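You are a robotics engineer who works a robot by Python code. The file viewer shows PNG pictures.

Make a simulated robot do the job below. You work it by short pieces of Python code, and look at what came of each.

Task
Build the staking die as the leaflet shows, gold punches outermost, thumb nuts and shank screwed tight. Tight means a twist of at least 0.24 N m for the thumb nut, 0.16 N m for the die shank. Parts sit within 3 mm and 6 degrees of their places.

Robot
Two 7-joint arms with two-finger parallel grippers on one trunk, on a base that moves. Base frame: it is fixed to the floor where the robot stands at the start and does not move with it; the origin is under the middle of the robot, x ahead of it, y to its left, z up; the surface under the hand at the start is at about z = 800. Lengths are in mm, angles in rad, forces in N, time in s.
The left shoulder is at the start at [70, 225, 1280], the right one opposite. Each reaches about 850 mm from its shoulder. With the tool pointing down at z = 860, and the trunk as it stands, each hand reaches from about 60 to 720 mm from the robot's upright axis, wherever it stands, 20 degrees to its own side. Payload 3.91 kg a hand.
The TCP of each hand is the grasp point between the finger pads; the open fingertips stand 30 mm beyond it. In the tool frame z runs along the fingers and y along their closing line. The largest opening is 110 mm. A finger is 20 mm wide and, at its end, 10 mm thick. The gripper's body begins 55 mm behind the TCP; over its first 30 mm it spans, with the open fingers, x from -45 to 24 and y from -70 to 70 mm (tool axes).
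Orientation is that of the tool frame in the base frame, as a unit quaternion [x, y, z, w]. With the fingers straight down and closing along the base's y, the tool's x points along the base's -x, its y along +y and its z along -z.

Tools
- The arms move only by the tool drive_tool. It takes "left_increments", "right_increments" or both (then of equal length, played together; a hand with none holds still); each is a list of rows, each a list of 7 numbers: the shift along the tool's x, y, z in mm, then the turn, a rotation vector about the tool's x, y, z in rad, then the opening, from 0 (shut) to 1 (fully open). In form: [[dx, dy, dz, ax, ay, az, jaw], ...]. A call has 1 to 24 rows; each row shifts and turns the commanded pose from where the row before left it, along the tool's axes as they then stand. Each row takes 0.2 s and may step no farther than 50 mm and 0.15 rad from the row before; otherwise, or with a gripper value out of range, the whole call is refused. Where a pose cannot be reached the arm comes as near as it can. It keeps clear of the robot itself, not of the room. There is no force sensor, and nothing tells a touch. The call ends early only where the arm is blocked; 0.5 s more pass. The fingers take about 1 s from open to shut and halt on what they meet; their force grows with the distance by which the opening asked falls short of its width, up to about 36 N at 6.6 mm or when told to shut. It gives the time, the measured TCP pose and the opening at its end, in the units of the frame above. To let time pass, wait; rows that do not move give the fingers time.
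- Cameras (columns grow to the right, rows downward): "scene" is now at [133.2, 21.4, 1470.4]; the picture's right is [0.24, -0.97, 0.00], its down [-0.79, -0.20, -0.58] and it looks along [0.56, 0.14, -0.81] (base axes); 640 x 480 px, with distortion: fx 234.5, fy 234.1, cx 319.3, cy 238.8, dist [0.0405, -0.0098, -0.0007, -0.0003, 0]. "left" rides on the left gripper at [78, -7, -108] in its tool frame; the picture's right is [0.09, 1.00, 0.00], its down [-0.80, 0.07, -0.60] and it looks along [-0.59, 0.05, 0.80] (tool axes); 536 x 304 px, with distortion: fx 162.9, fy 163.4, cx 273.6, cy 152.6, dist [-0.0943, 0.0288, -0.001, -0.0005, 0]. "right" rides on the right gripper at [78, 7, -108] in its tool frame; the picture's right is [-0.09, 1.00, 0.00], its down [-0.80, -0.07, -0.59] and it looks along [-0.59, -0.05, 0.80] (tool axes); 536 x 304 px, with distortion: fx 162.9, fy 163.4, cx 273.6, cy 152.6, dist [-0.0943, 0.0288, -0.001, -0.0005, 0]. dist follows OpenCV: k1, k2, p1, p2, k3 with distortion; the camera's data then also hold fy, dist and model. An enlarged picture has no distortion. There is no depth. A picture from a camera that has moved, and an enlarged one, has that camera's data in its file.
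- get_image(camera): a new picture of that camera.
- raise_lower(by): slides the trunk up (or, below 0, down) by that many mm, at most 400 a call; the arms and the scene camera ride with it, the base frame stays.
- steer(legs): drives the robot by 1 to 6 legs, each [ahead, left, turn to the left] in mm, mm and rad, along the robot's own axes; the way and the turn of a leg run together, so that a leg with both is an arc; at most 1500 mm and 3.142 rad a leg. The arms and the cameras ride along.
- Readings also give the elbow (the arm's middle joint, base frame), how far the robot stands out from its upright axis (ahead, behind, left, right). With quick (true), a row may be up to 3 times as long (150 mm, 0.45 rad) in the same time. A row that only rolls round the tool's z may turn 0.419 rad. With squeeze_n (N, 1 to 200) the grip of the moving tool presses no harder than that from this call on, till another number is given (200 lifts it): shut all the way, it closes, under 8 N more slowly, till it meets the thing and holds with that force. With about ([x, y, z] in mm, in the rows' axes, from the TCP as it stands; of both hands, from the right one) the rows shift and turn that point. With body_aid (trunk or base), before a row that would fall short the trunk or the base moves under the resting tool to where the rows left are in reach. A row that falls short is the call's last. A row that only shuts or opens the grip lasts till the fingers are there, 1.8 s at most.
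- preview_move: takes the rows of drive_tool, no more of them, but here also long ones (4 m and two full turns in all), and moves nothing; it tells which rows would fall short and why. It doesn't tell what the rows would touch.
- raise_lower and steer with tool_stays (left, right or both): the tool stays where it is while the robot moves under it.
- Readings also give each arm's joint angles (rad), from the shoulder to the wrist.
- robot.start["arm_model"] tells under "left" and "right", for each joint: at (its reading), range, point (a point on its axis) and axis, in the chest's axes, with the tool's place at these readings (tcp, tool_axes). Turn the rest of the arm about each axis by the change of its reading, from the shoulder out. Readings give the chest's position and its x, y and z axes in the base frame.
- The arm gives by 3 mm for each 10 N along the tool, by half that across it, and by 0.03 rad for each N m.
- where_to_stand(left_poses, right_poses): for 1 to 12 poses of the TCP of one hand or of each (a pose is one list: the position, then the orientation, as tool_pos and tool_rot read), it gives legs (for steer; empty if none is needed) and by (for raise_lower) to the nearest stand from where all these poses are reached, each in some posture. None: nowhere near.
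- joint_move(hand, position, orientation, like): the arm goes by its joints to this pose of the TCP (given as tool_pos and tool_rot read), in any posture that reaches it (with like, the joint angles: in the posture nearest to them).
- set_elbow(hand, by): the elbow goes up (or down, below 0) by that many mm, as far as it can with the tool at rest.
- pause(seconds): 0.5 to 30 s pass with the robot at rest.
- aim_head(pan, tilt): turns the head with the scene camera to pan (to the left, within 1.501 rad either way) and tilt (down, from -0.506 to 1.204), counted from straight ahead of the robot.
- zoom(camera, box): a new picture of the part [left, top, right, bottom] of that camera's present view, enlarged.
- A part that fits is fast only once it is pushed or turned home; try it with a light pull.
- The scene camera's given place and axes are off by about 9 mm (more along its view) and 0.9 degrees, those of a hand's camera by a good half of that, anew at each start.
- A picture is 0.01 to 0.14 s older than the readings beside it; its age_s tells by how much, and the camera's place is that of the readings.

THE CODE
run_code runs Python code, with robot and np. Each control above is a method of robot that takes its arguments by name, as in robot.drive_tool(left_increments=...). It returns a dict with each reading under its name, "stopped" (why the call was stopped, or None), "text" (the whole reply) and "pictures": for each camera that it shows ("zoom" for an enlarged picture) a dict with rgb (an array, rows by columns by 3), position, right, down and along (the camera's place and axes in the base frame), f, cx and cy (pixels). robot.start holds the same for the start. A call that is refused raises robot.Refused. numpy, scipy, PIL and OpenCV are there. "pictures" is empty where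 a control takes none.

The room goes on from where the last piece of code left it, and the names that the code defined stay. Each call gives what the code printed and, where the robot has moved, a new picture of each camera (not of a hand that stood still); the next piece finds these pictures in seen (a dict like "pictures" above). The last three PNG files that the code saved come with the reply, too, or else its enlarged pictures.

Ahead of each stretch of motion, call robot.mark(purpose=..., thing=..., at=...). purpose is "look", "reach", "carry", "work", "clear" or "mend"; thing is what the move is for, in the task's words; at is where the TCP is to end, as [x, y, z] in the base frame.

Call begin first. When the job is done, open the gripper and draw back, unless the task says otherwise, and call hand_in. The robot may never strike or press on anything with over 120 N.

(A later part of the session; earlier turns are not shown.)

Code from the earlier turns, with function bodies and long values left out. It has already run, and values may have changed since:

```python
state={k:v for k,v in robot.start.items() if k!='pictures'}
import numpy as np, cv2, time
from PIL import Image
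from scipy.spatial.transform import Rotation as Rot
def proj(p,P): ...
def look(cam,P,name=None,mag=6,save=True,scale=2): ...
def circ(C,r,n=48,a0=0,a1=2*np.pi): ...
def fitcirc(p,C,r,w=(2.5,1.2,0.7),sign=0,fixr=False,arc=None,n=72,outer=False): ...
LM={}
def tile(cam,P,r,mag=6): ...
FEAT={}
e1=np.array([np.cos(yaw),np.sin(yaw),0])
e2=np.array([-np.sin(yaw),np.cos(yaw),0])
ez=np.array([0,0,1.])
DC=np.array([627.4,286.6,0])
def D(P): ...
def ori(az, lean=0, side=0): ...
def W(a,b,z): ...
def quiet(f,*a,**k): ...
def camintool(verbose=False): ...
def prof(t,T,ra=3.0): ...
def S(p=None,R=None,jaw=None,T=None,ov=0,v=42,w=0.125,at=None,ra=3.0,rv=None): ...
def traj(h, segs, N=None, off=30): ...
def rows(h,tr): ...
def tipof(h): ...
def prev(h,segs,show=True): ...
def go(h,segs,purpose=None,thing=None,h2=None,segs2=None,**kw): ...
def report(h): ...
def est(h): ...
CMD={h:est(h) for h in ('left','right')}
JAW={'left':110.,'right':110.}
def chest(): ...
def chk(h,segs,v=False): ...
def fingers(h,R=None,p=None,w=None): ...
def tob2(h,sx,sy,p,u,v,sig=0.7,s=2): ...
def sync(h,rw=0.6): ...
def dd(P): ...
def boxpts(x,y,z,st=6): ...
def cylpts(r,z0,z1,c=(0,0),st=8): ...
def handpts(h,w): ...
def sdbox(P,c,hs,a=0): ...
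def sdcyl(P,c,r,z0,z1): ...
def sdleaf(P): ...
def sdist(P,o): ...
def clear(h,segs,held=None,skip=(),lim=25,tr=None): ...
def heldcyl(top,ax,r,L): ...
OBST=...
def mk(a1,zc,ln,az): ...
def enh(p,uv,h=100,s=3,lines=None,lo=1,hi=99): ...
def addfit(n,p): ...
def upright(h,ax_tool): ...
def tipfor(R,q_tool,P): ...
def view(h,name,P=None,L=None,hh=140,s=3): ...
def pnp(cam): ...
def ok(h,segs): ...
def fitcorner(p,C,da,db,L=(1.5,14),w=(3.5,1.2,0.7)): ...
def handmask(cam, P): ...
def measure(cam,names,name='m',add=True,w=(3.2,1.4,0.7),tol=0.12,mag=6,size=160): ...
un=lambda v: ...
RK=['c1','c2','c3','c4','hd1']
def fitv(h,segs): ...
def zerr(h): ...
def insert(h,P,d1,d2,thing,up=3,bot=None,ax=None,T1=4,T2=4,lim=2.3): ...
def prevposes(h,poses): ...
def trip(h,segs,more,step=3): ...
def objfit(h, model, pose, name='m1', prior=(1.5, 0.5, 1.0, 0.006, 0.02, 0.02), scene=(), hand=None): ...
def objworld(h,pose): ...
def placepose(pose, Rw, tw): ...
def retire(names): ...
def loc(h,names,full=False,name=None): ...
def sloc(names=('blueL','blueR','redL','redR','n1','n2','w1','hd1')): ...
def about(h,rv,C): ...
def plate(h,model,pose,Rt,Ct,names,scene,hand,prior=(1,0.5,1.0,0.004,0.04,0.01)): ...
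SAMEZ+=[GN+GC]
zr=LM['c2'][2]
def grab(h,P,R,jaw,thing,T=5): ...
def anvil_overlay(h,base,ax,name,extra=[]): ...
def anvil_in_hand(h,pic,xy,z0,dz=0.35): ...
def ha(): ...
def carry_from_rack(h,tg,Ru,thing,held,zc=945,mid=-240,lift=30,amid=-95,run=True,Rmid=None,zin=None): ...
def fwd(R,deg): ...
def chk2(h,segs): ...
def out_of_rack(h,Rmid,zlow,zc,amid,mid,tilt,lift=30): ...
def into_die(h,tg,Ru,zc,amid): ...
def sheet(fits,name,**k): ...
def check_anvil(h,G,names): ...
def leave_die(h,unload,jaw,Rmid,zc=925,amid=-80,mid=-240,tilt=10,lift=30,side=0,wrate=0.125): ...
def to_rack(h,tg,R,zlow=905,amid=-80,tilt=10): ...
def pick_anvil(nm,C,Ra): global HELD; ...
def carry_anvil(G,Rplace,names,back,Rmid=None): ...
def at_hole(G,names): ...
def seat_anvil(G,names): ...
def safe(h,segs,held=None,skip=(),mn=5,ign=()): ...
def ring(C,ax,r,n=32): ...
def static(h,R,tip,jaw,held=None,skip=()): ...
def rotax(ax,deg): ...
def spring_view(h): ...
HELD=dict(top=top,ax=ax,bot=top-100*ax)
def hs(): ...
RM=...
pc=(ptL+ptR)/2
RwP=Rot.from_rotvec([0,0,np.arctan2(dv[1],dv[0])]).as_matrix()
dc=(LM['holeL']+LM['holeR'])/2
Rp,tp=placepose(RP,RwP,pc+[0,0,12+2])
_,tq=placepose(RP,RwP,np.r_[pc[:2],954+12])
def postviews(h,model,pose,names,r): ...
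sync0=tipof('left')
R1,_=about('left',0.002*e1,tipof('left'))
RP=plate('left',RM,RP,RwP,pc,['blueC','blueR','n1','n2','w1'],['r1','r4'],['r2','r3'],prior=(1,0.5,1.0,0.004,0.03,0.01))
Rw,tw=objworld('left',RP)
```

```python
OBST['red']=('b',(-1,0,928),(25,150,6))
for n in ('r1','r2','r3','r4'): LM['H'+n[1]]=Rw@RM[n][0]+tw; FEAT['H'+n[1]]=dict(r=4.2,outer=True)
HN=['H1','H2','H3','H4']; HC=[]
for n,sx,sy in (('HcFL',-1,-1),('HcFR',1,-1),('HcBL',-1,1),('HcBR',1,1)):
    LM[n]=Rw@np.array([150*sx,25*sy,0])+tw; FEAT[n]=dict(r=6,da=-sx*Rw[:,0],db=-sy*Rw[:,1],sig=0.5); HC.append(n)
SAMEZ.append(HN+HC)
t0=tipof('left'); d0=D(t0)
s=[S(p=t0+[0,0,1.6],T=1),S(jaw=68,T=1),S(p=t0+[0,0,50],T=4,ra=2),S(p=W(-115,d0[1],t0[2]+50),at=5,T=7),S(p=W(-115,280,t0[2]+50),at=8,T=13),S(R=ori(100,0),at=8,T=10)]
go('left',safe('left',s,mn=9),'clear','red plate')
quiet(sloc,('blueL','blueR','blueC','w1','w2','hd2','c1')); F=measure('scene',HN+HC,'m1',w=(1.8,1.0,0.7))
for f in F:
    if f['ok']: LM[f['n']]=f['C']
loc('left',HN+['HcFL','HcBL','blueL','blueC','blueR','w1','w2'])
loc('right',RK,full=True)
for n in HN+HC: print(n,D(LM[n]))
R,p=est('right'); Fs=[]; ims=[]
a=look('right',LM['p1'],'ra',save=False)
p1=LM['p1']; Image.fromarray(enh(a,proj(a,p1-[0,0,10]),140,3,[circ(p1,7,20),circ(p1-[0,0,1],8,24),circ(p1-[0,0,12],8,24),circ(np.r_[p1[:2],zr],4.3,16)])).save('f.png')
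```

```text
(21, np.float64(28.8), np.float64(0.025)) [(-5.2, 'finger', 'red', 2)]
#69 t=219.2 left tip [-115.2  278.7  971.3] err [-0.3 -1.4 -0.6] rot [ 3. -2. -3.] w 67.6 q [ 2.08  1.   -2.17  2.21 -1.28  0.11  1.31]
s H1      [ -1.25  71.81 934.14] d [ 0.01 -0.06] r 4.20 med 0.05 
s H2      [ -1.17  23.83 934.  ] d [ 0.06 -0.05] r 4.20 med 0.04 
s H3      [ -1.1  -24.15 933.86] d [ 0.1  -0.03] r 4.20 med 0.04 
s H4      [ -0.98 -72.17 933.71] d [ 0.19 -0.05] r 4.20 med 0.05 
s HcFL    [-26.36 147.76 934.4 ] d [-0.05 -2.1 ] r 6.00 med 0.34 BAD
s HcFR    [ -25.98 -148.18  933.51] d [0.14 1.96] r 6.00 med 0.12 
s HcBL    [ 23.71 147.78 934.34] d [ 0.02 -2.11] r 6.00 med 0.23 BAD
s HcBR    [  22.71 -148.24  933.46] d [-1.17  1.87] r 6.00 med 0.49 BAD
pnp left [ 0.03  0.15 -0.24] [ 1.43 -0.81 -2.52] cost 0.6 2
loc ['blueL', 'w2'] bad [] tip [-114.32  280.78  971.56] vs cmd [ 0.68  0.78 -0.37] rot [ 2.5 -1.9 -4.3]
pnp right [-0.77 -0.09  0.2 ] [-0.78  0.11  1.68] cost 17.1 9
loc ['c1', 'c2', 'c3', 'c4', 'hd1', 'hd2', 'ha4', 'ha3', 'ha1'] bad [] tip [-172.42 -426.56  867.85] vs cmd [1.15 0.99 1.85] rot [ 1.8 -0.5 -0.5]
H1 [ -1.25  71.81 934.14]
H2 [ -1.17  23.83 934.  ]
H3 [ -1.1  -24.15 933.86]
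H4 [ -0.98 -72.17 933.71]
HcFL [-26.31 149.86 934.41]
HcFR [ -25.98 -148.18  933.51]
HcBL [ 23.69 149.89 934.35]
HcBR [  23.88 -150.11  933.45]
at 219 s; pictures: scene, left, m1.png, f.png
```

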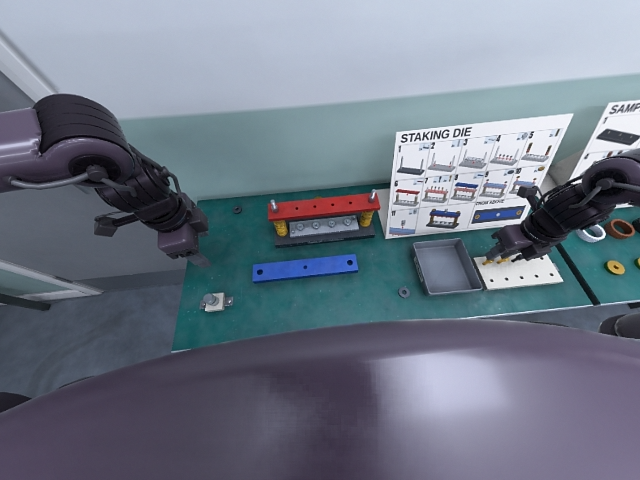

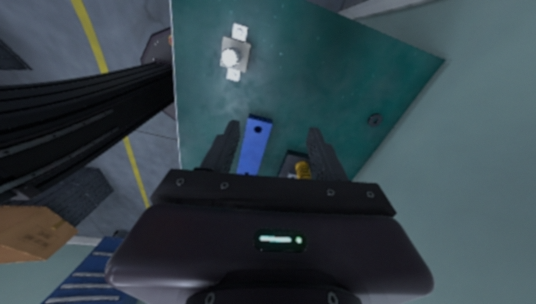

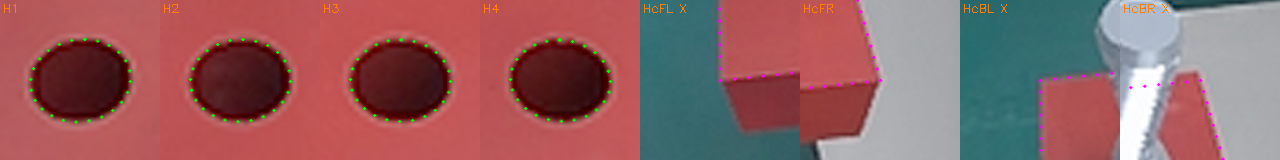

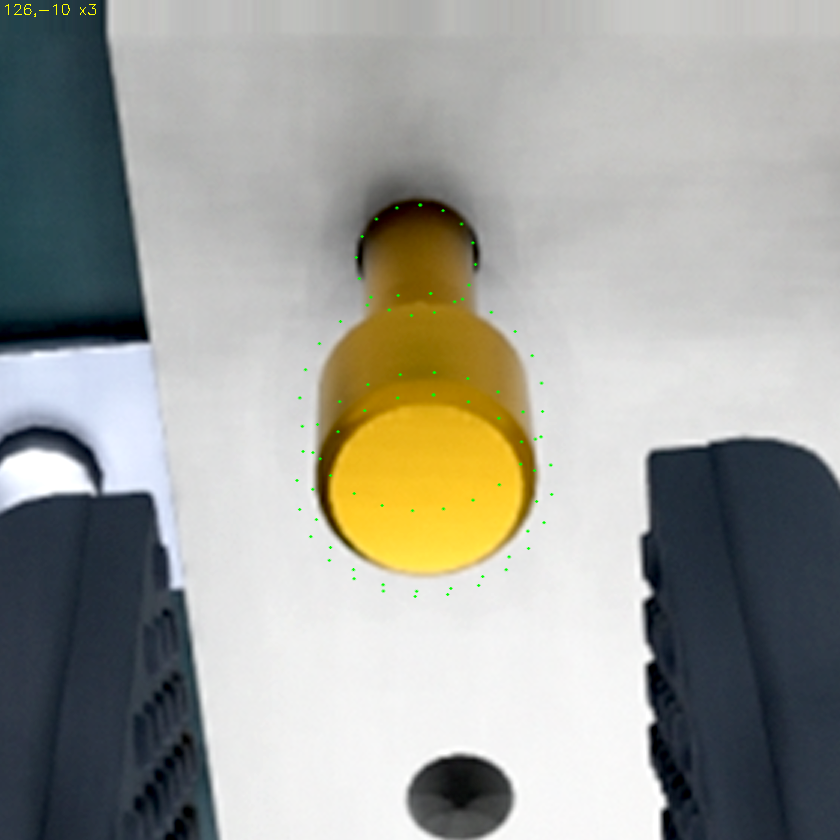

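```python
LM['HcFL']=W(-26.36,147.8,934.4); LM['HcBL']=W(23.7,147.8,934.35); LM['HcBR']=W(24.0,-148.2,933.45); zr=LM['c2'][2]
rbv=un(LM['ha1']-LM['ha4']); rbv[2]=0
def pick_punch(nm,Rn,thing):
    global HELD
    P=LM[nm]; a=look('right',P,'ra0',save=False); f=fitcirc(a,P,6.0,w=(1.2,0.6,0.4)); C=f['C']; print('top',D(C)-D(P),round(f['r'],2),round(f['med'],3))
    assert abs(f['r']-6)<0.3 and np.linalg.norm(C-P)<1.3
    hole=LM['hd1']+rbv*40*(5-int(nm[1]))
    sync('right',1.0); grab('right',C-[0,0,10.0],Rn,22,thing)
    R,p=loc('right',RK)
    a=look('right',P-[0,0,10],'ra1',save=False); f=fitcirc(a,C,6.0,w=(1.2,0.6,0.4)); C2=f['C']
    ax=un(C2-hole); print('shift',(D(C2)-D(C))[:2],'lean mrad',D(DC+ax*1000)[:2],round(f['r'],2))
    axt=R.T@ax; axt[1]=0; axt=un(axt); top=R.T@(C2-p); print('top in tool',top); top[1]=0
    HELD=dict(top=top,ax=axt,base=top-12*axt,bot=top-PLEN*axt)
    LM['h'+nm]=hole; FEAT['h'+nm]=dict(r=4.35,outer=True); SAMEZ[3].append('h'+nm)
    retire([nm]); OBST.pop(nm); sync('right',0.5)
    assert 11.5<state['right_gripper_width']<14
PLEN=48
def hpun(): return np.vstack([heldcyl(HELD['top'],HELD['ax'],7,12),heldcyl(HELD['base'],HELD['ax'],4,PLEN-12)])
def carry_punch(H,Rn,thing):
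    h='right'; Ru=Rot.from_rotvec(np.cross(Rn@HELD['ax'],ez)).as_matrix()@Rn
    tg=tipfor(Ru,HELD['bot'],H+[0,0,7]); dg=D(tg); zc=tg[2]+22
    t0=tipof(h); d0=D(t0); mid=-250; amid=-80; n=int(np.ceil(abs(mid-d0[1])/28))+3; R0=CMD[h][0]
    s1=[S(p=t0+[0,0,26],T=4,ra=2),S(p=np.r_[t0[:2],915],at=3,T=5),S(p=W(amid,d0[1],915),at=5,T=8),S(p=W(amid,mid,915),at=7,T=n),S(p=W(amid,mid,955),at=n,T=7),S(R=fwd(Ru,14),at=4,T=7)]
    print(chk2(h,s1)); trip(h,s1,[(fwd(Ru,8),W(-80,(dg[1]-250)/2,zc)),(Ru,W(-60,dg[1],zc)),(Ru,tg),(Ru,tg-[0,0,44])])
    go(h,safe(h,s1,hpun(),skip=('rack','table'),mn=9),'carry',thing)
    n=max(int(np.ceil(abs(dg[1]-mid)/30))+3,8)
    s2=[S(p=W(amid,dg[1],955),T=n),S(p=W(amid,dg[1],zc),at=0,T=7),S(R=Ru,at=n-6,T=8,ra=1.5),S(p=np.r_[tg[:2],zc],at=n-4,T=7),S(p=tg,at=n,T=5)]
    print(chk2(h,s2)); go(h,safe(h,s2,hpun(),mn=6),'carry',thing)
def punch_view(H,names):
    R,p=loc('right',names); quiet(sloc,('blueL','blueR','blueC','w1','w2','hd2','c1'))
    top=R@HELD['top']+p; ax=R@HELD['ax']; bot=R@HELD['bot']+p
    print('end vs hole',D(bot)-D(H),D(DC+ax*1000))
    L=[circ(top,6,20),circ(top-12*ax,7,20),circ(bot+ax*4,4,16),circ(bot,2,8),circ(H,4.2,16)]
    a=look('right',top-ax*28,'ra',save=False); b=look('scene',bot,'sa',save=False)
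    Image.fromarray(np.hstack([enh(a,proj(a,top-ax*30),112,3,L),enh(b,proj(b,bot+ax*8),42,8,L)])).save('f.png')
Rn=ori(0,0)
pick_punch('p1',Rn,'gold punch')
H=LM['H1']; carry_punch(H,Rn,'gold punch')
PN=['H1','H2','H3','H4','HcFL','HcFR','blueL','blueC','blueR','w1']
punch_view(H,[n for n in PN if n!='H1'])
```

```text
top [ 0.15 -0.11  0.  ] 6.14 0.066
#70 t=221.5 right tip [-173.2 -429.1  841. ] err [ 0.5 -1.5 -0.6] rot [-0.  6.  1.] w 12.4 q [ 0.71  1.63 -1.21  1.86 -1.08 -0.09 -1.36]
pnp right [-0.46 -0.17 -0.14] [-1.12  0.49 -0.  ] cost 9.9 8
loc ['c1', 'c2', 'c3', 'hd1', 'hd2', 'ha4', 'ha3', 'ha1'] bad [] tip [-173.   -428.35  840.26] vs cmd [ 0.51 -0.78 -1.3 ] rot [-0.9  4.4  0.9]
shift [ 0.32 -0.76] lean mrad [  9.31 -23.41] 5.98
top in tool [-0.24 -0.02 18.7 ]
(np.float64(0.02), 15, np.float64(0.1), array([ 1.14,  1.31, -1.2 ,  2.19, -1.43, -0.3 , -0.74]))
10 every row is in reach
(17, np.float64(29.7), np.float64(0.063)) [(12.3, 'finger', 'p2', 1)]
#71 t=225.5 right tip [ -79.9 -250.5  956.2] err [ 0.1 -0.4  1.2] rot [-3. -3.  1.] w 12.4 q [ 1.    1.32 -1.05  2.21 -1.46 -0.32 -0.75]
(np.float64(0.0), 2, np.float64(0.2), array([ 1.97, -0.01, -2.12,  1.43, -1.07,  0.47, -0.12]))
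(19, np.float64(31.3), np.float64(0.038)) [(7.1, 'held', 'red', 19)]
#72 t=230.3 right tip [ -2.2  72.5 978.5] err [-1.3  0.7  0.7] rot [-0. -3.  1.] w 12.4 q [ 1.89  0.04 -2.02  1.44 -1.18  0.35 -0.17]
pnp right [-0.26  0.15  0.47] [ 2.13  0.53 -0.09] cost 4.1 6
loc ['H2', 'H3', 'H4', 'blueL', 'blueR', 'w1'] bad ['HcFL', 'HcFR'] tip [ -2.11  72.9  977.49] vs cmd [-1.15  1.08 -0.36] rot [ 1.4 -6.  -1. ]
end vs hole [-0.93  1.1   6.64] [ -6.1   -0.42 999.98]
at 230 s; pictures: scene, right, f.png
```

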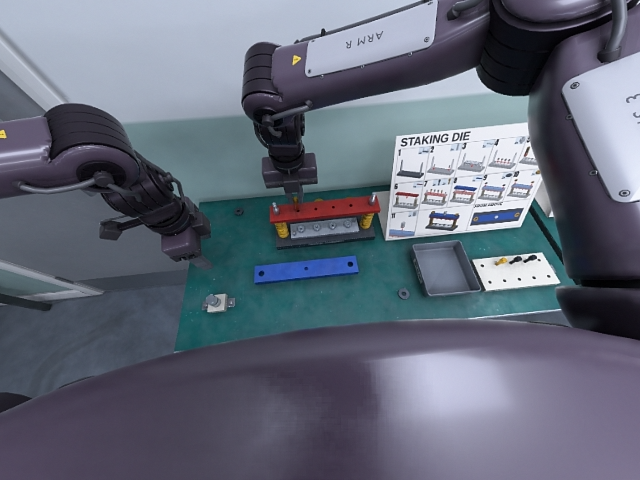

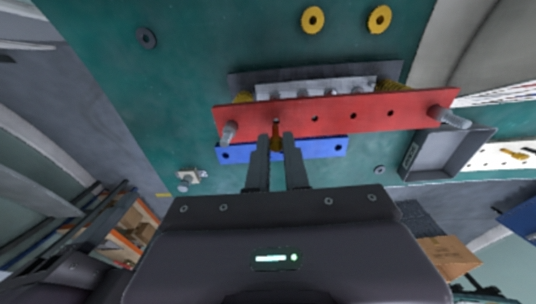

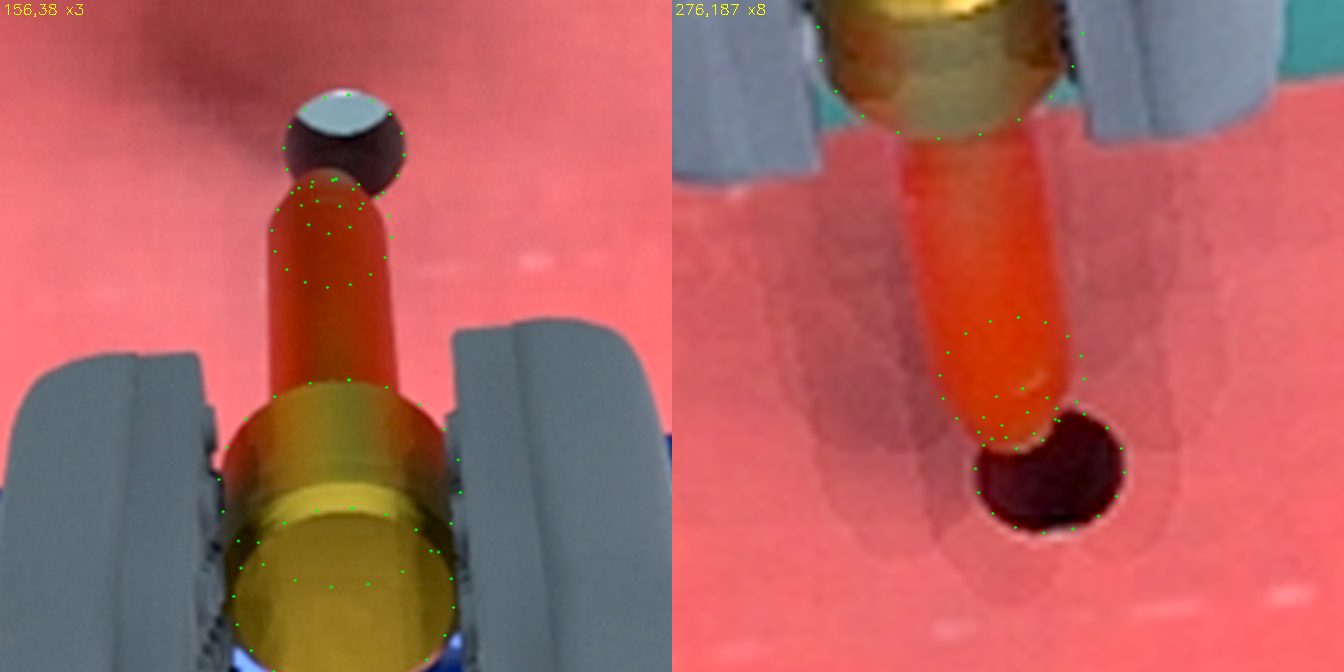

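```python
PLEN=49; HELD['bot']=HELD['top']-PLEN*HELD['ax']
def seat_punch(H,thing,names):
    okk=insert('right',H,12,PLEN-12+2.0,thing,up=2,T1=4,T2=5)
    R,p=loc('right',names); top=R@HELD['top']+p
    a=look('right',top,'ra',save=False); f=fitcirc(a,top,6.0,w=(1.2,0.6,0.4))
    print('head base vs hole',D(R@HELD['base']+p)-D(H),'slip',(D(f['C'])-D(top))[:2])
    Image.fromarray(enh(a,proj(a,top)-[0,20],100,2,[circ(top,6,20),circ(H,7,20)])).save('f.png')
    assert okk
seat_punch(H,'gold punch',['H2','H3','H4','HcBL','blueL','blueR','n1','n2'])
```

```text
#73 t=232.0 right tip [ -1.7  70.4 959.7] err [-0.5 -1.3 -0.1] rot [-3.  7. -2.] w 12.4 q [ 1.85  0.03 -2.04  1.42 -1.16  0.34 -0.18]
zerr -0.62
#74 t=233.3 right tip [  0.   71.7 935.2] err [ 1.2 -0.1  2.4] rot [-3.  7. -2.] w 12.4 q [ 1.8   0.02 -2.06  1.39 -1.13  0.3  -0.19]
zerr 1.95
pnp right [ 0.08 -0.49  0.36] [-0.28 -1.08 -0.33] cost 8.4 8
loc ['H2', 'H3', 'H4', 'HcBL', 'blueL', 'blueR', 'n1', 'n2'] bad [] tip [ -0.49  71.45 934.67] vs cmd [ 0.47 -0.36  1.82] rot [-1.4  2.8 -0.6]
head base vs hole [ 0.47 -0.36 -0.18] slip [-0.04 -0.02]
at 233 s; pictures: scene, right, f.png
```

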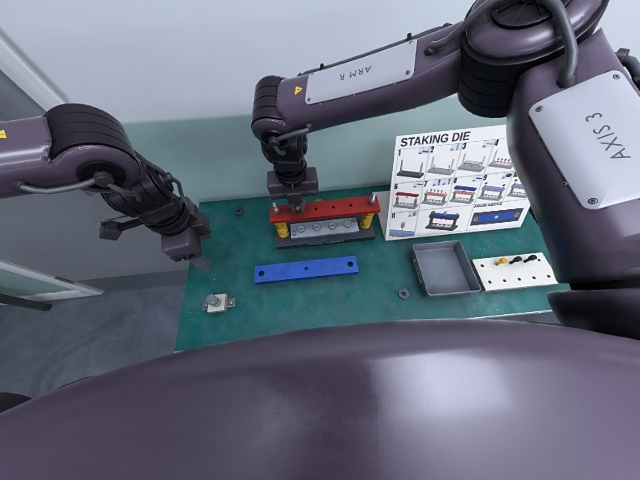

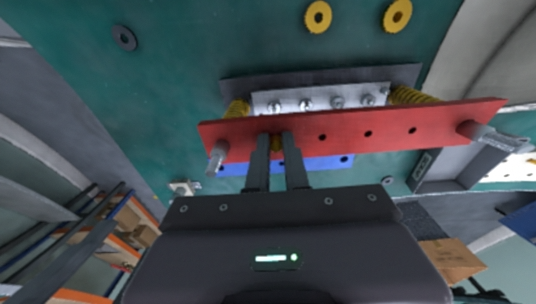

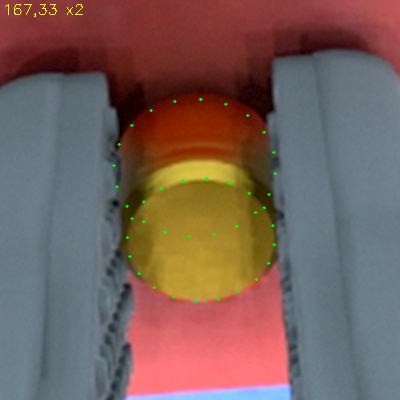

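```python
import inspect
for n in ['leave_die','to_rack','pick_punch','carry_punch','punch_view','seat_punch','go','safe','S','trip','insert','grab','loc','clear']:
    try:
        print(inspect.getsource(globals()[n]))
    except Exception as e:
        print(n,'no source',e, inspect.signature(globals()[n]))
print(OBST)
print({k:np.round(D(v),1) for k,v in LM.items()})
```

```text
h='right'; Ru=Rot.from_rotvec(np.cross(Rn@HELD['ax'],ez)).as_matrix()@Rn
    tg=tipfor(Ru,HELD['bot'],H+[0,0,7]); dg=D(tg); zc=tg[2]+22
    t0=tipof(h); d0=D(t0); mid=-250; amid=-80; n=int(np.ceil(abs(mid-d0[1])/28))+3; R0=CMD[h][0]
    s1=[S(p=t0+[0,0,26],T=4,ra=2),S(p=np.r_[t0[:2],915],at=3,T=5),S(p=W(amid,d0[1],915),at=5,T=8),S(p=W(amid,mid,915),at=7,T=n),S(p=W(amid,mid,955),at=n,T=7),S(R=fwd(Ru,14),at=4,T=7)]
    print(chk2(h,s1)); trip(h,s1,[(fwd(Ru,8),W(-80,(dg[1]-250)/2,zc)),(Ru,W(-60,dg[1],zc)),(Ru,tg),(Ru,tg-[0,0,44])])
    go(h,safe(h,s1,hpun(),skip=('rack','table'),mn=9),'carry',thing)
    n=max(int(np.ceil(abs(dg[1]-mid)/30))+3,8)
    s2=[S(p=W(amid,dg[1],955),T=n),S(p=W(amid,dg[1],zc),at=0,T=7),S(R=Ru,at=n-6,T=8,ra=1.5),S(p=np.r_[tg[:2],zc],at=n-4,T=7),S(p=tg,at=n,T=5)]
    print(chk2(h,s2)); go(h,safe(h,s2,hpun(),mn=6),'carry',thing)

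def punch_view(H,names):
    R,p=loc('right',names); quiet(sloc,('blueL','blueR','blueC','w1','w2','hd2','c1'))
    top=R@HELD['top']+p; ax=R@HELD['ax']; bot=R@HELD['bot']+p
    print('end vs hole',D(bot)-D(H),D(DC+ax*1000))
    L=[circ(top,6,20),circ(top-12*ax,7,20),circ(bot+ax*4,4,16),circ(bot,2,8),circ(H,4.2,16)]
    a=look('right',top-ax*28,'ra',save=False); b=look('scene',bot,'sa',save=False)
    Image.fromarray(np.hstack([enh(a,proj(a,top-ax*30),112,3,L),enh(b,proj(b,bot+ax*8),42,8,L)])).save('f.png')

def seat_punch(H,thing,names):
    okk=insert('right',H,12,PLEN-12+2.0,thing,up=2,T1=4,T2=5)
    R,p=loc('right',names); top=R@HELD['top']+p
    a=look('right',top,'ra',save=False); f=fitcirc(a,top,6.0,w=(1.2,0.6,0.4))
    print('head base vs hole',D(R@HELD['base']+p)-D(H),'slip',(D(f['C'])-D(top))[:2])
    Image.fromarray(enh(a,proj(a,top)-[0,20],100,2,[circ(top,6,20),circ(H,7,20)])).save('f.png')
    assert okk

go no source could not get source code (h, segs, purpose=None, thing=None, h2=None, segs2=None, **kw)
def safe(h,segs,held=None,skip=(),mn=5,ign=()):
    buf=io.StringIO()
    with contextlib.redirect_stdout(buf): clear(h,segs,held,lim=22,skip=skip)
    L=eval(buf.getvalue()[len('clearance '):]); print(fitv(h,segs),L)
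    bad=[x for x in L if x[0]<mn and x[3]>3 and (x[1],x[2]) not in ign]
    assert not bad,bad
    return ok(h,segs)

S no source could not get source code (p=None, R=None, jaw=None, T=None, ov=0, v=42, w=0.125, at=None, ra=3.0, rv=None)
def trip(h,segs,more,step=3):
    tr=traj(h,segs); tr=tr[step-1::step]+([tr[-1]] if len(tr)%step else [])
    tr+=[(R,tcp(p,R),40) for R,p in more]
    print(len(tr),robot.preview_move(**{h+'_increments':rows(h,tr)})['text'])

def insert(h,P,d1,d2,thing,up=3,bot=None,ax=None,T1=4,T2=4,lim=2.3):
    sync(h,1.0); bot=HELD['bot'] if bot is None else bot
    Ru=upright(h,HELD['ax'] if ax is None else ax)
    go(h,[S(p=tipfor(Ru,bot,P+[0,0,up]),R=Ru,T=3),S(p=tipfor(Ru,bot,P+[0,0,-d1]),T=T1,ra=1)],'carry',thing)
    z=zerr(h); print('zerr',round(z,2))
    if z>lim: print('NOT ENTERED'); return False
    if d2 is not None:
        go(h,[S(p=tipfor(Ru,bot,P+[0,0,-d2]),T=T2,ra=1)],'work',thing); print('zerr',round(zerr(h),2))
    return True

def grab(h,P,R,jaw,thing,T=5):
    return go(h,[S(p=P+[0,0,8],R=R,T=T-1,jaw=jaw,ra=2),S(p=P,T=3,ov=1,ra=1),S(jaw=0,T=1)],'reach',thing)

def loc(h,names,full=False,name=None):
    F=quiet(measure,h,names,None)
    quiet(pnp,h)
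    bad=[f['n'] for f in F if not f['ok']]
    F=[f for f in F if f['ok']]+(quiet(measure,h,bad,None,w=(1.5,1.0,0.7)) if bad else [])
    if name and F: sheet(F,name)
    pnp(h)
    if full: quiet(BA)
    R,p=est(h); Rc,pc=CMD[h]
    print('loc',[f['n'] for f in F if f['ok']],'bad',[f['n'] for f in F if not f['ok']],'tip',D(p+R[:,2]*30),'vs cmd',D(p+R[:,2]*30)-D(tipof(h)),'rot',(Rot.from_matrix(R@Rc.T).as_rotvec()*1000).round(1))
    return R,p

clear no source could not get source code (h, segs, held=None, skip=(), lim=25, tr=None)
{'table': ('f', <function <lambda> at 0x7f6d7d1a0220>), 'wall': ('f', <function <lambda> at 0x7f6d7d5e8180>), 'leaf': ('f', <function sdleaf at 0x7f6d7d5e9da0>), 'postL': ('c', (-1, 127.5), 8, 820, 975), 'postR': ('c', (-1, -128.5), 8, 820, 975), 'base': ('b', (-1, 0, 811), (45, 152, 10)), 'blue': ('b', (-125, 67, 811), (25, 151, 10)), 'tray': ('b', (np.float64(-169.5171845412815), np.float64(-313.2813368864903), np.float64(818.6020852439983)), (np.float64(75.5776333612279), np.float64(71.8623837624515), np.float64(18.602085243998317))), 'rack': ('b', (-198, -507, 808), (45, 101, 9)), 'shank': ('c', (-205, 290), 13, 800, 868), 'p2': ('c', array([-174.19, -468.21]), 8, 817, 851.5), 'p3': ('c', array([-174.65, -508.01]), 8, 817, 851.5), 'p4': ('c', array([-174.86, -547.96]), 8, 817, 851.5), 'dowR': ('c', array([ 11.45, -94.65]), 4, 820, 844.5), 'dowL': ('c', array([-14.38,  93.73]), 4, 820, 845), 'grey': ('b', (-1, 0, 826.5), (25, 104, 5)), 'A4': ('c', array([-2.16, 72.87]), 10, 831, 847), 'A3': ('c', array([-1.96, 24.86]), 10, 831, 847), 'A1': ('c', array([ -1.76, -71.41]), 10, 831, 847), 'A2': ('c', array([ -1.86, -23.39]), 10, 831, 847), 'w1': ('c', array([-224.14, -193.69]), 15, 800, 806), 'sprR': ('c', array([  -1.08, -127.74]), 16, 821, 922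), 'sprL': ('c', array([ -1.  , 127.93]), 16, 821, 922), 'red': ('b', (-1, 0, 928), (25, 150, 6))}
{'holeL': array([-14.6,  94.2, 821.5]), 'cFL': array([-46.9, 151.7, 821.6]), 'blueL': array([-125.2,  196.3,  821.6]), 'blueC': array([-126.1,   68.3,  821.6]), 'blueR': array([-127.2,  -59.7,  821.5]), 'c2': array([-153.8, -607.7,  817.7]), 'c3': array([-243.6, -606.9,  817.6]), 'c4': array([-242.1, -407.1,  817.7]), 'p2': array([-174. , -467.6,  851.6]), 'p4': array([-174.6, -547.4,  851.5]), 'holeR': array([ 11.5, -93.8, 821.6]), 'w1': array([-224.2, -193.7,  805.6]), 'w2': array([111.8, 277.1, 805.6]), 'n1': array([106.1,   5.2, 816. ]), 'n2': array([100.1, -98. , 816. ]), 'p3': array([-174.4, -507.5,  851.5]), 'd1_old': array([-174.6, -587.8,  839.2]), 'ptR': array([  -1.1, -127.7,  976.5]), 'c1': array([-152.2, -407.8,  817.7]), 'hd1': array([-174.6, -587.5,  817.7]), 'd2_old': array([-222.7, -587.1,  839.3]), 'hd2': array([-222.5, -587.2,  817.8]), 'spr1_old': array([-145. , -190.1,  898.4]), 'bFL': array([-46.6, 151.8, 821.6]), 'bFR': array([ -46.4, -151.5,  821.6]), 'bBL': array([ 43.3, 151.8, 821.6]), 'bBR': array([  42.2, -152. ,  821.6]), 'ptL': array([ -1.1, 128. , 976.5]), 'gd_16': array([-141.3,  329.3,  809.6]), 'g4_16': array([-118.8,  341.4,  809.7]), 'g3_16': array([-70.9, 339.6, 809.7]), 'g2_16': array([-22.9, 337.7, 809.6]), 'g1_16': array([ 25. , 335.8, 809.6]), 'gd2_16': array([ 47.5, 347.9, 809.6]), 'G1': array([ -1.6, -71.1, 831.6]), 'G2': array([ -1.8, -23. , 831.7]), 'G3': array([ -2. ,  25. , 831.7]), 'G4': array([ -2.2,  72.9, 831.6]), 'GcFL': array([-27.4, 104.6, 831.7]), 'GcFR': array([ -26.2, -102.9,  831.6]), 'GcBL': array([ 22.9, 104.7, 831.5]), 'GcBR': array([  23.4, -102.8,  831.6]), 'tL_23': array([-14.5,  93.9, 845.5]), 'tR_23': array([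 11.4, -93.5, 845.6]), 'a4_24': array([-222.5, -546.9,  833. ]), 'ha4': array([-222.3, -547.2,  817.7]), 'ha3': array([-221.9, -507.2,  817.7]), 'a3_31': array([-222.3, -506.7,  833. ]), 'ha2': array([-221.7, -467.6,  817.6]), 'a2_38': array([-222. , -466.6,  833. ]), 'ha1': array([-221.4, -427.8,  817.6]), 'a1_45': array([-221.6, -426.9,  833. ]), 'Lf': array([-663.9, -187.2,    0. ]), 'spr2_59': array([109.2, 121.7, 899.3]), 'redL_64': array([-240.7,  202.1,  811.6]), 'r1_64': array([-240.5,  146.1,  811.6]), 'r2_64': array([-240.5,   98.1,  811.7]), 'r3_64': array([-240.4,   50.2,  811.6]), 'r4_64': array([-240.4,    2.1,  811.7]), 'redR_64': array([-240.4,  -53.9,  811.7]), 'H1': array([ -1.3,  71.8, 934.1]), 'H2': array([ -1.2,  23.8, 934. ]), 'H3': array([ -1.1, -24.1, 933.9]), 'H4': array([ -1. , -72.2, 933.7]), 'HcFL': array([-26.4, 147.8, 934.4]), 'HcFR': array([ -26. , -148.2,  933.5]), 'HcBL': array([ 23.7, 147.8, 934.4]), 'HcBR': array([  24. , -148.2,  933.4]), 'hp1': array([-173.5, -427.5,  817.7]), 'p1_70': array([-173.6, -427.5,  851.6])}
at 233 s; pictures: none, as the robot has not moved
```

```python
import linecache
OBST['P1']=('c',D(LM['H1'])[:2],7,934,946); retire(['H1']); 
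h='right'
print(D(tipof(h)),JAW)
s1=leave_die(h,1.8,26,Rn,zc=960,lift=24,tilt=12)
print(chk2(h,s1))
P=LM['p2']; tg=np.r_[P[:2],866]
trip(h,s1,[(fwd(Rn,12),W(-80,-350,910)),(fwd(Rn,10),W(-100,-450,905)),(Rn,tg)])
clear(h,s1,lim=25)
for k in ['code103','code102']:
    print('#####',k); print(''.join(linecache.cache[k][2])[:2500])
```

```text
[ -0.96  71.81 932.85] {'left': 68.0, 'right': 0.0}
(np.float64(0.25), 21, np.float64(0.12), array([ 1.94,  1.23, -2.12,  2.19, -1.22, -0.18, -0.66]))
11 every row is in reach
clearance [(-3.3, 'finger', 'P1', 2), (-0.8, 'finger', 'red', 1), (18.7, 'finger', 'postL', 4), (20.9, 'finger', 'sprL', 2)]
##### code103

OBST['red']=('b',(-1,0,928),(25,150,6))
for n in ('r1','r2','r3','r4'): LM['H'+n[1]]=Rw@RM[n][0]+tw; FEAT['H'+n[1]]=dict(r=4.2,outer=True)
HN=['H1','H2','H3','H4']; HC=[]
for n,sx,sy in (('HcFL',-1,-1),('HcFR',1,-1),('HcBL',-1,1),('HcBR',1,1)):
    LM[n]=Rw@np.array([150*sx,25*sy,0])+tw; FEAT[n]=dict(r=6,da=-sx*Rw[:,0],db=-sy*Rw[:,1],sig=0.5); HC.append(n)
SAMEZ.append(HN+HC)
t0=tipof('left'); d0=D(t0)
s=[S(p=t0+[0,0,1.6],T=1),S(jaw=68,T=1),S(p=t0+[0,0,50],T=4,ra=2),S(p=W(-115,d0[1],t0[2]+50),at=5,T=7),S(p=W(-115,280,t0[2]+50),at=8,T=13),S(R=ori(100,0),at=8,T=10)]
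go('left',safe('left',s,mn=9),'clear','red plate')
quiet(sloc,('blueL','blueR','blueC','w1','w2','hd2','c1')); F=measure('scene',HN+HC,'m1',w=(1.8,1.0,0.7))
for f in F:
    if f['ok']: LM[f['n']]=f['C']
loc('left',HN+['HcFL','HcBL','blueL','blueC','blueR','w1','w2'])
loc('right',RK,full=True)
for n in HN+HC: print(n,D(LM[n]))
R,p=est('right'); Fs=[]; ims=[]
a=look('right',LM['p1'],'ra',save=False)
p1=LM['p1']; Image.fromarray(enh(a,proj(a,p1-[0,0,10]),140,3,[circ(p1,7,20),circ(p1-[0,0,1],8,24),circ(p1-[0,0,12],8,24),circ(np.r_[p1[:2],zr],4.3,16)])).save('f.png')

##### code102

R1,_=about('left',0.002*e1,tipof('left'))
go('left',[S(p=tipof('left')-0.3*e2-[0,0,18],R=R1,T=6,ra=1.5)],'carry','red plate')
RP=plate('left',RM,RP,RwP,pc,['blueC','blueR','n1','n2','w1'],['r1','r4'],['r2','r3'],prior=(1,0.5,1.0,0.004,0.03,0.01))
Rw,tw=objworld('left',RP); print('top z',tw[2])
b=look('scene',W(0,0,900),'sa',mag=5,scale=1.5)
at 233 s; pictures: scene
```

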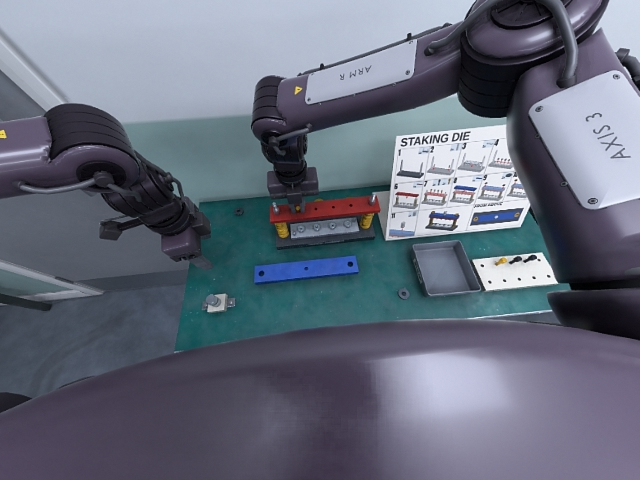

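```python
go(h,safe(h,s1,mn=9,ign=(('finger','P1'),('finger','red'))),'clear','gold punch')
s2=to_rack(h,tg,Rn); print(chk2(h,s2)); trip(h,s2,[(Rn,P-[0,0,10]),(Rn,P+[0,0,25]),(fwd(Rn,14),W(-100,D(P)[1],915)),(fwd(Rn,14),W(-80,-350,915)),(fwd(Rn,14),W(-80,-250,950))])
go(h,safe(h,s2,mn=6),'reach','gold punch')
R,p=loc('right',RK); print(RK)
a=look('right',P,'ra0',save=False); f=fitcirc(a,P,6.0,w=(1.2,0.6,0.4)); print(D(f['C'])-D(P),f['r'],f['med']); sheet([f],'m1')
b=look('scene',W(0,0,930),'sa',mag=5,scale=1.5)
```

```text
(22, np.float64(28.4), np.float64(0.016)) [(-3.3, 'finger', 'P1', 2), (-0.8, 'finger', 'red', 1), (18.7, 'finger', 'postL', 4), (20.9, 'finger', 'sprL', 2)]
#75 t=239.3 right tip [ -80.1 -241.7  961. ] err [ 0.1 -1.7  1.1] rot [-2.  4. -1.] w 26.5 q [ 2.02  1.23 -2.19  2.2  -1.21 -0.16 -0.65]
(np.float64(0.26), 0, np.float64(0.07), array([ 1.27,  1.66, -1.7 ,  1.77, -1.15, -0.06, -1.48]))
11 every row is in reach
(16, np.float64(29.7), np.float64(0.048)) [(15.2, 'finger', 'p2', 16), (17.1, 'finger', 'p3', 16)]
#76 t=243.4 right tip [-174.1 -468.3  868.3] err [-0.2 -0.7  2.3] rot [ 0. -2. -3.] w 26.5 q [ 1.75  1.7  -2.12  1.77 -1.21 -0.1  -1.5 ]
pnp right [ 0.3  -0.23  0.45] [-0.57 -0.45  0.43] cost 7.0 7
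loc ['c1', 'c2', 'c3', 'hd1', 'hd2', 'ha4', 'ha2'] bad [] tip [-174.03 -468.02  868.09] vs cmd [-0.03 -0.45  2.09] rot [-0.1 -1.5 -4. ]
['c1', 'c2', 'c3', 'c4', 'hd1', 'hd2', 'ha4', 'ha3', 'ha2', 'ha1']
[0.13 0.   0.  ] 6.100553387520648 0.04562818237400901
at 243 s; pictures: scene, right, m1.png, sa.png
```

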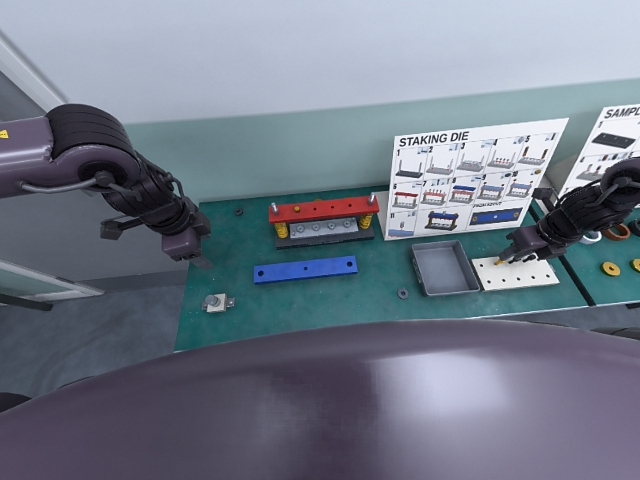

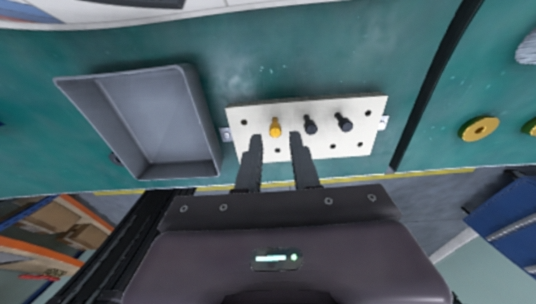

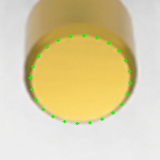

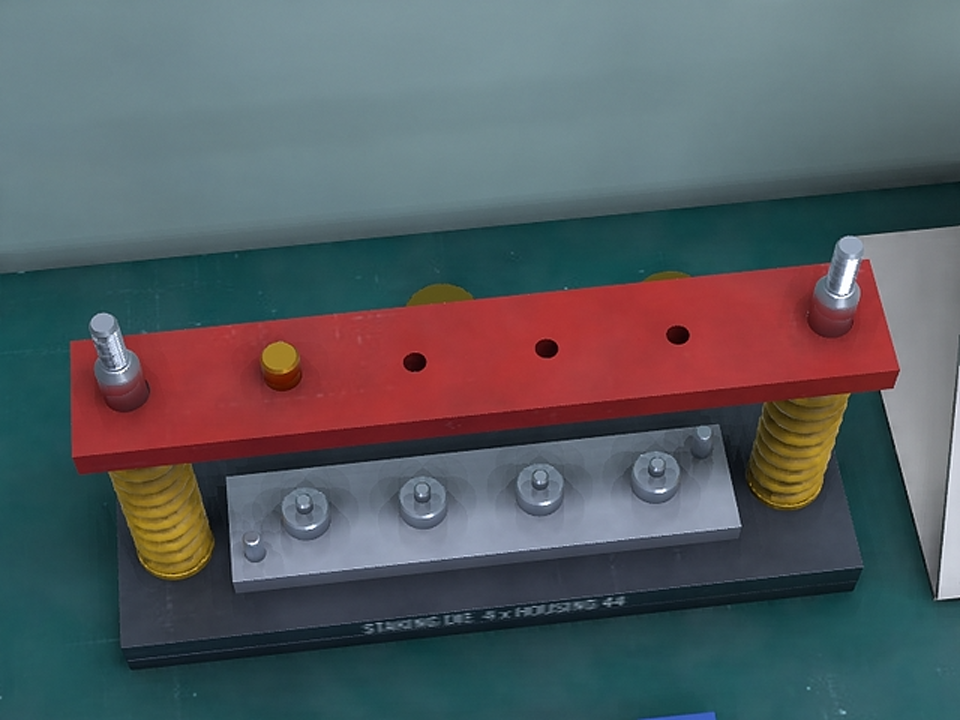

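```python
pick_punch('p2',Rn,'gold punch')
H=LM['H4']; carry_punch(H,Rn,'gold punch')
punch_view(H,['H2','H3','HcBR','HcFR','blueL','blueC','blueR','w1','n2'])
```

```text
top [0.12 0.   0.  ] 6.1 0.038
#77 t=245.5 right tip [-173.8 -466.1  840.8] err [ 0.2  1.5 -0.8] rot [-2.  4.  3.] w 12.7 q [ 1.69  1.64 -2.17  1.73 -1.1  -0.08 -1.5 ]
pnp right [0.73 0.45 0.16] [-0.21 -1.71  0.03] cost 8.2 8
loc ['c1', 'c2', 'c3', 'c4', 'hd1', 'hd2', 'ha4', 'ha2'] bad [] tip [-173.17 -467.38  841.13] vs cmd [ 0.7   0.18 -0.43] rot [-2.1  5.1  1.5]
shift [0.15 0.27] lean mrad [1.28 7.06] 5.99
top in tool [-0.61 -0.07 19.57]
(np.float64(0.15), 17, np.float64(0.08), array([ 1.51,  1.32, -1.65,  2.19, -1.31, -0.27, -0.73]))
10 every row is in reach
(18, np.float64(31.2), np.float64(0.061)) [(13.4, 'finger', 'p3', 1)]
#78 t=250.1 right tip [ -80.1 -251.   954.9] err [-0.1 -1.  -0.1] rot [-1.  1.  4.] w 12.7 q [ 1.8   1.32 -1.97  2.21 -1.23 -0.25 -0.73]
(np.float64(0.18), 3, np.float64(0.14), array([ 1.98,  0.41, -2.16,  1.68, -1.11,  0.33, -0.33]))
(14, np.float64(31.8), np.float64(0.038)) [(6.7, 'held', 'red', 14)]
#79 t=253.4 right tip [  0.1 -70.3 979. ] err [ 0.4  2.  -0.3] rot [-3. -4. -1.] w 12.7 q [ 1.91  0.46 -2.05  1.69 -1.22  0.26 -0.36]
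pnp right [ 0.14 -0.39  0.82] [ 0.93 -0.69 -0.71] cost 8.3 7
loc ['H2', 'H3', 'HcBR', 'blueL', 'blueC', 'w1', 'n2'] bad ['HcFR', 'blueR'] tip [ -0.09 -71.17 978.57] vs cmd [ 0.32  1.   -0.71] rot [-3.  -5.6 -0.6]
end vs hole [0.51 0.85 6.29] [ -5.09   3.87 999.98]
at 253 s; pictures: scene, right, f.png
```

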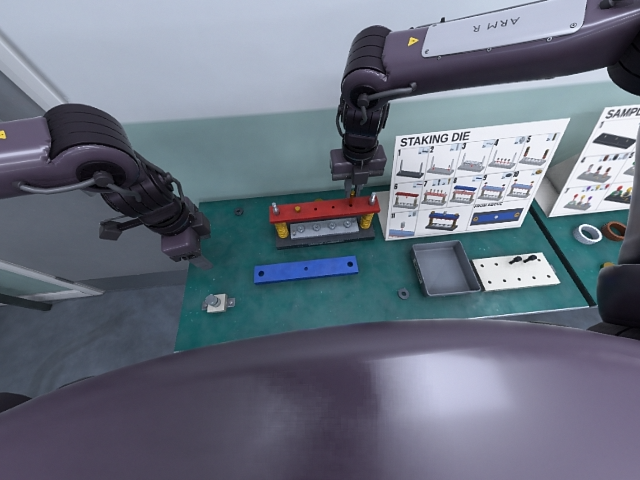

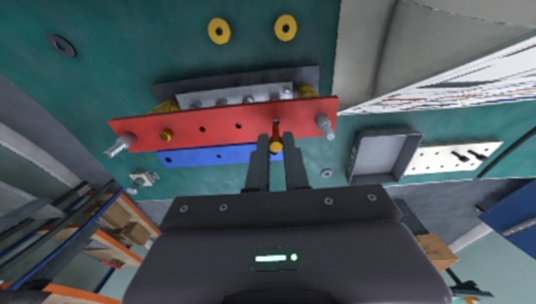

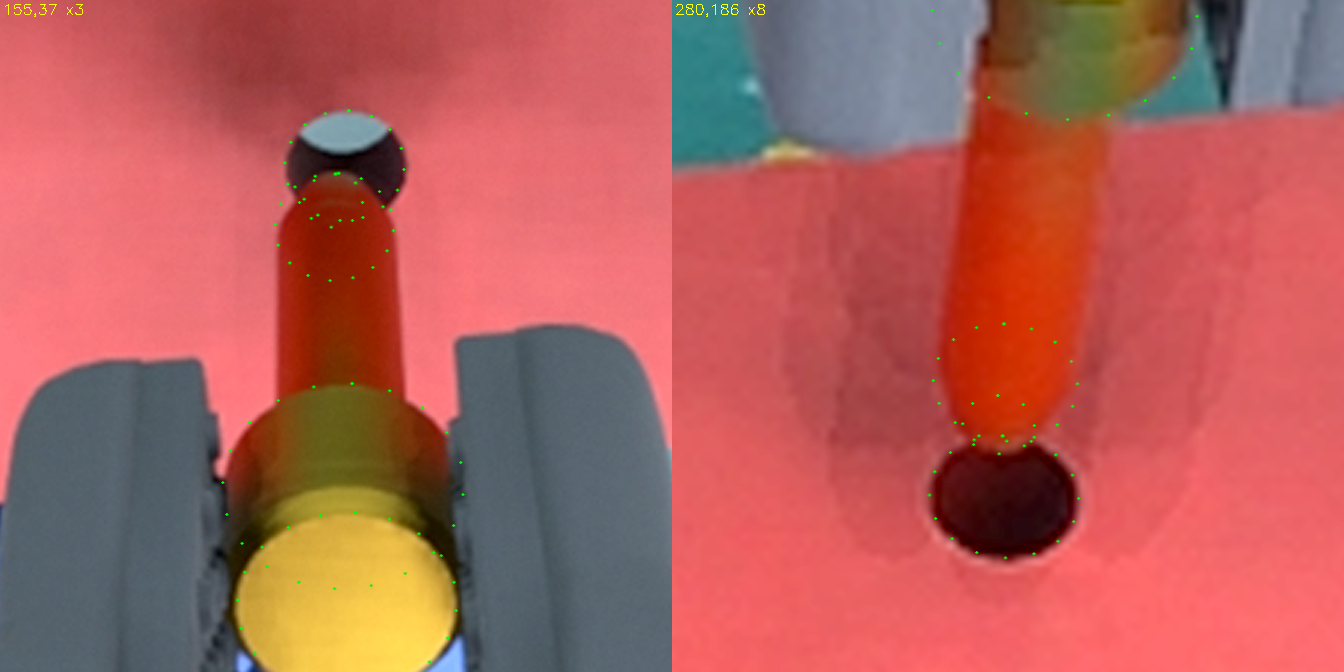

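```python
seat_punch(H,'gold punch',['H2','H3','HcBR','blueL','blueC','n1','n2','w1'])
```

```text
#80 t=255.5 right tip [ -2.2 -71.9 960. ] err [-1.6  0.2 -0.3] rot [0. 4. 1.] w 12.7 q [ 1.87  0.46 -2.06  1.68 -1.19  0.24 -0.38]
zerr -1.04
#81 t=256.7 right tip [ -2.3 -73.5 935.9] err [-1.8 -1.4  2.6] rot [2. 4. 1.] w 12.7 q [ 1.82  0.45 -2.08  1.66 -1.16  0.2  -0.38]
zerr 2.53
pnp right [ 1.17 -0.74 -0.75] [-0.06  3.24  2.54] cost 21.9 7
loc ['H2', 'H3', 'blueL', 'blueC', 'n1', 'n2', 'HcBR'] bad [] tip [ -1.21 -72.4  935.23] vs cmd [-0.8  -0.23  1.95] rot [1.9 7.8 1.3]
head base vs hole [-0.81 -0.22 -0.04] slip [-0.1   0.04]
at 257 s; pictures: scene, right, f.png
```

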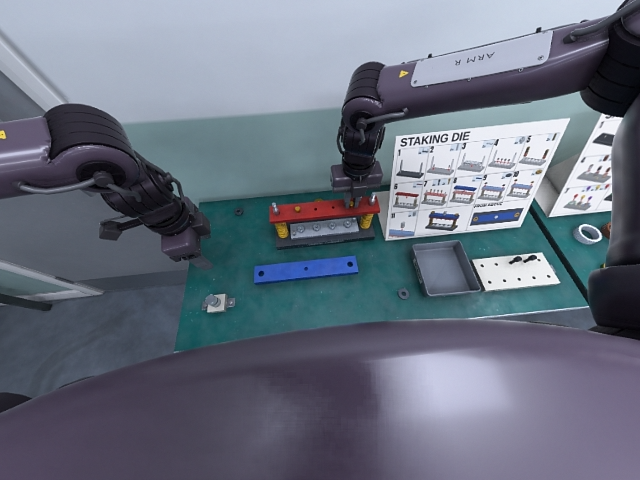

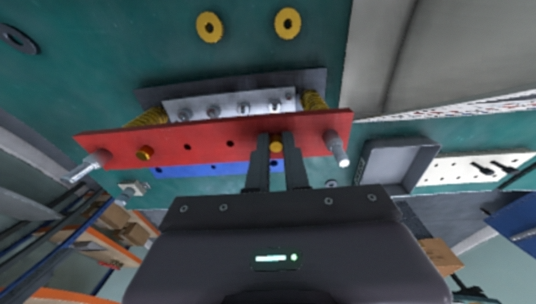

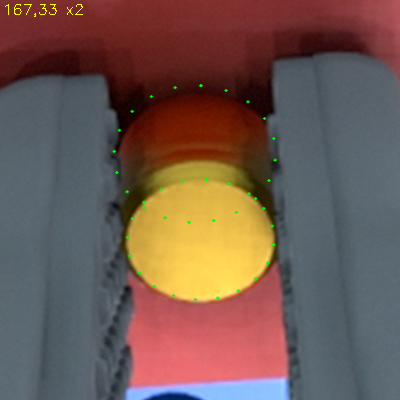

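```python
OBST['P4']=('c',D(LM['H4'])[:2],7,934,946); retire(['H4'])
def next_punch(prevname,nm,thing0,thing):
    h='right'
    s1=leave_die(h,1.9,26,Rn,zc=960,lift=24,tilt=12)
    P=LM[nm]; tg=np.r_[P[:2],866]
    print(chk2(h,s1)); trip(h,s1,[(fwd(Rn,12),W(-80,-350,910)),(fwd(Rn,10),W(-100,-450,905)),(Rn,tg)])
    go(h,safe(h,s1,mn=9,ign=(('finger',prevname),('finger','red'))),'clear',thing0)
    s2=to_rack(h,tg,Rn); print(chk2(h,s2)); trip(h,s2,[(Rn,P-[0,0,10]),(Rn,P+[0,0,25]),(fwd(Rn,14),W(-100,D(P)[1],915)),(fwd(Rn,14),W(-80,-350,915)),(fwd(Rn,14),W(-80,-250,950))])
    go(h,safe(h,s2,mn=6),'reach',thing)
    R,p=loc('right',RK)
    a=look('right',P,'ra0',save=False); f=fitcirc(a,P,6.0,w=(1.2,0.6,0.4)); print(D(f['C'])-D(P),f['r'],f['med']); sheet([f],'m1')
    b=look('scene',W(0,0,930),'sa',mag=5,scale=1.5)
next_punch('P4','p3','gold punch','black punch')
```

```text
(np.float64(0.25), 16, np.float64(0.12), array([ 1.95,  1.23, -2.12,  2.2 , -1.22, -0.18, -0.65]))
9 every row is in reach
(17, np.float64(28.0), np.float64(0.028)) [(-3.5, 'finger', 'P4', 2), (-0.3, 'finger', 'red', 1), (19.3, 'finger', 'postR', 2), (20.8, 'finger', 'sprR', 2)]
#82 t=261.0 right tip [ -81.2 -241.1  960.1] err [-1.  -1.1  0.2] rot [-1.  8.  3.] w 26.6 q [ 1.99  1.24 -2.17  2.2  -1.21 -0.17 -0.66]
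(np.float64(0.27), 0, np.float64(0.06), array([ 1.25,  1.65, -1.69,  1.64, -1.13, -0.  , -1.59]))
11 every row is in reach
(17, np.float64(31.0), np.float64(0.048)) [(15.2, 'finger', 'p3', 17), (17.1, 'finger', 'p4', 17)]
#83 t=265.2 right tip [-175.5 -510.1  865.8] err [-1.  -2.8 -0.2] rot [4. 2. 5.] w 26.6 q [ 1.76  1.68 -2.16  1.62 -1.18 -0.04 -1.64]
pnp right [ 0.57  0.2  -0.25] [-0.95 -1.05  0.95] cost 12.4 8
loc ['c1', 'c2', 'c3', 'c4', 'hd1', 'hd2', 'ha3', 'ha1'] bad [] tip [-174.77 -508.3   865.65] vs cmd [-0.38 -0.84 -0.35] rot [2.9 2.  4.5]
[ 1.02 -0.14  0.  ] 6.870872438921716 0.019744417428504857
at 265 s; pictures: scene, right, m1.png, sa.png
```

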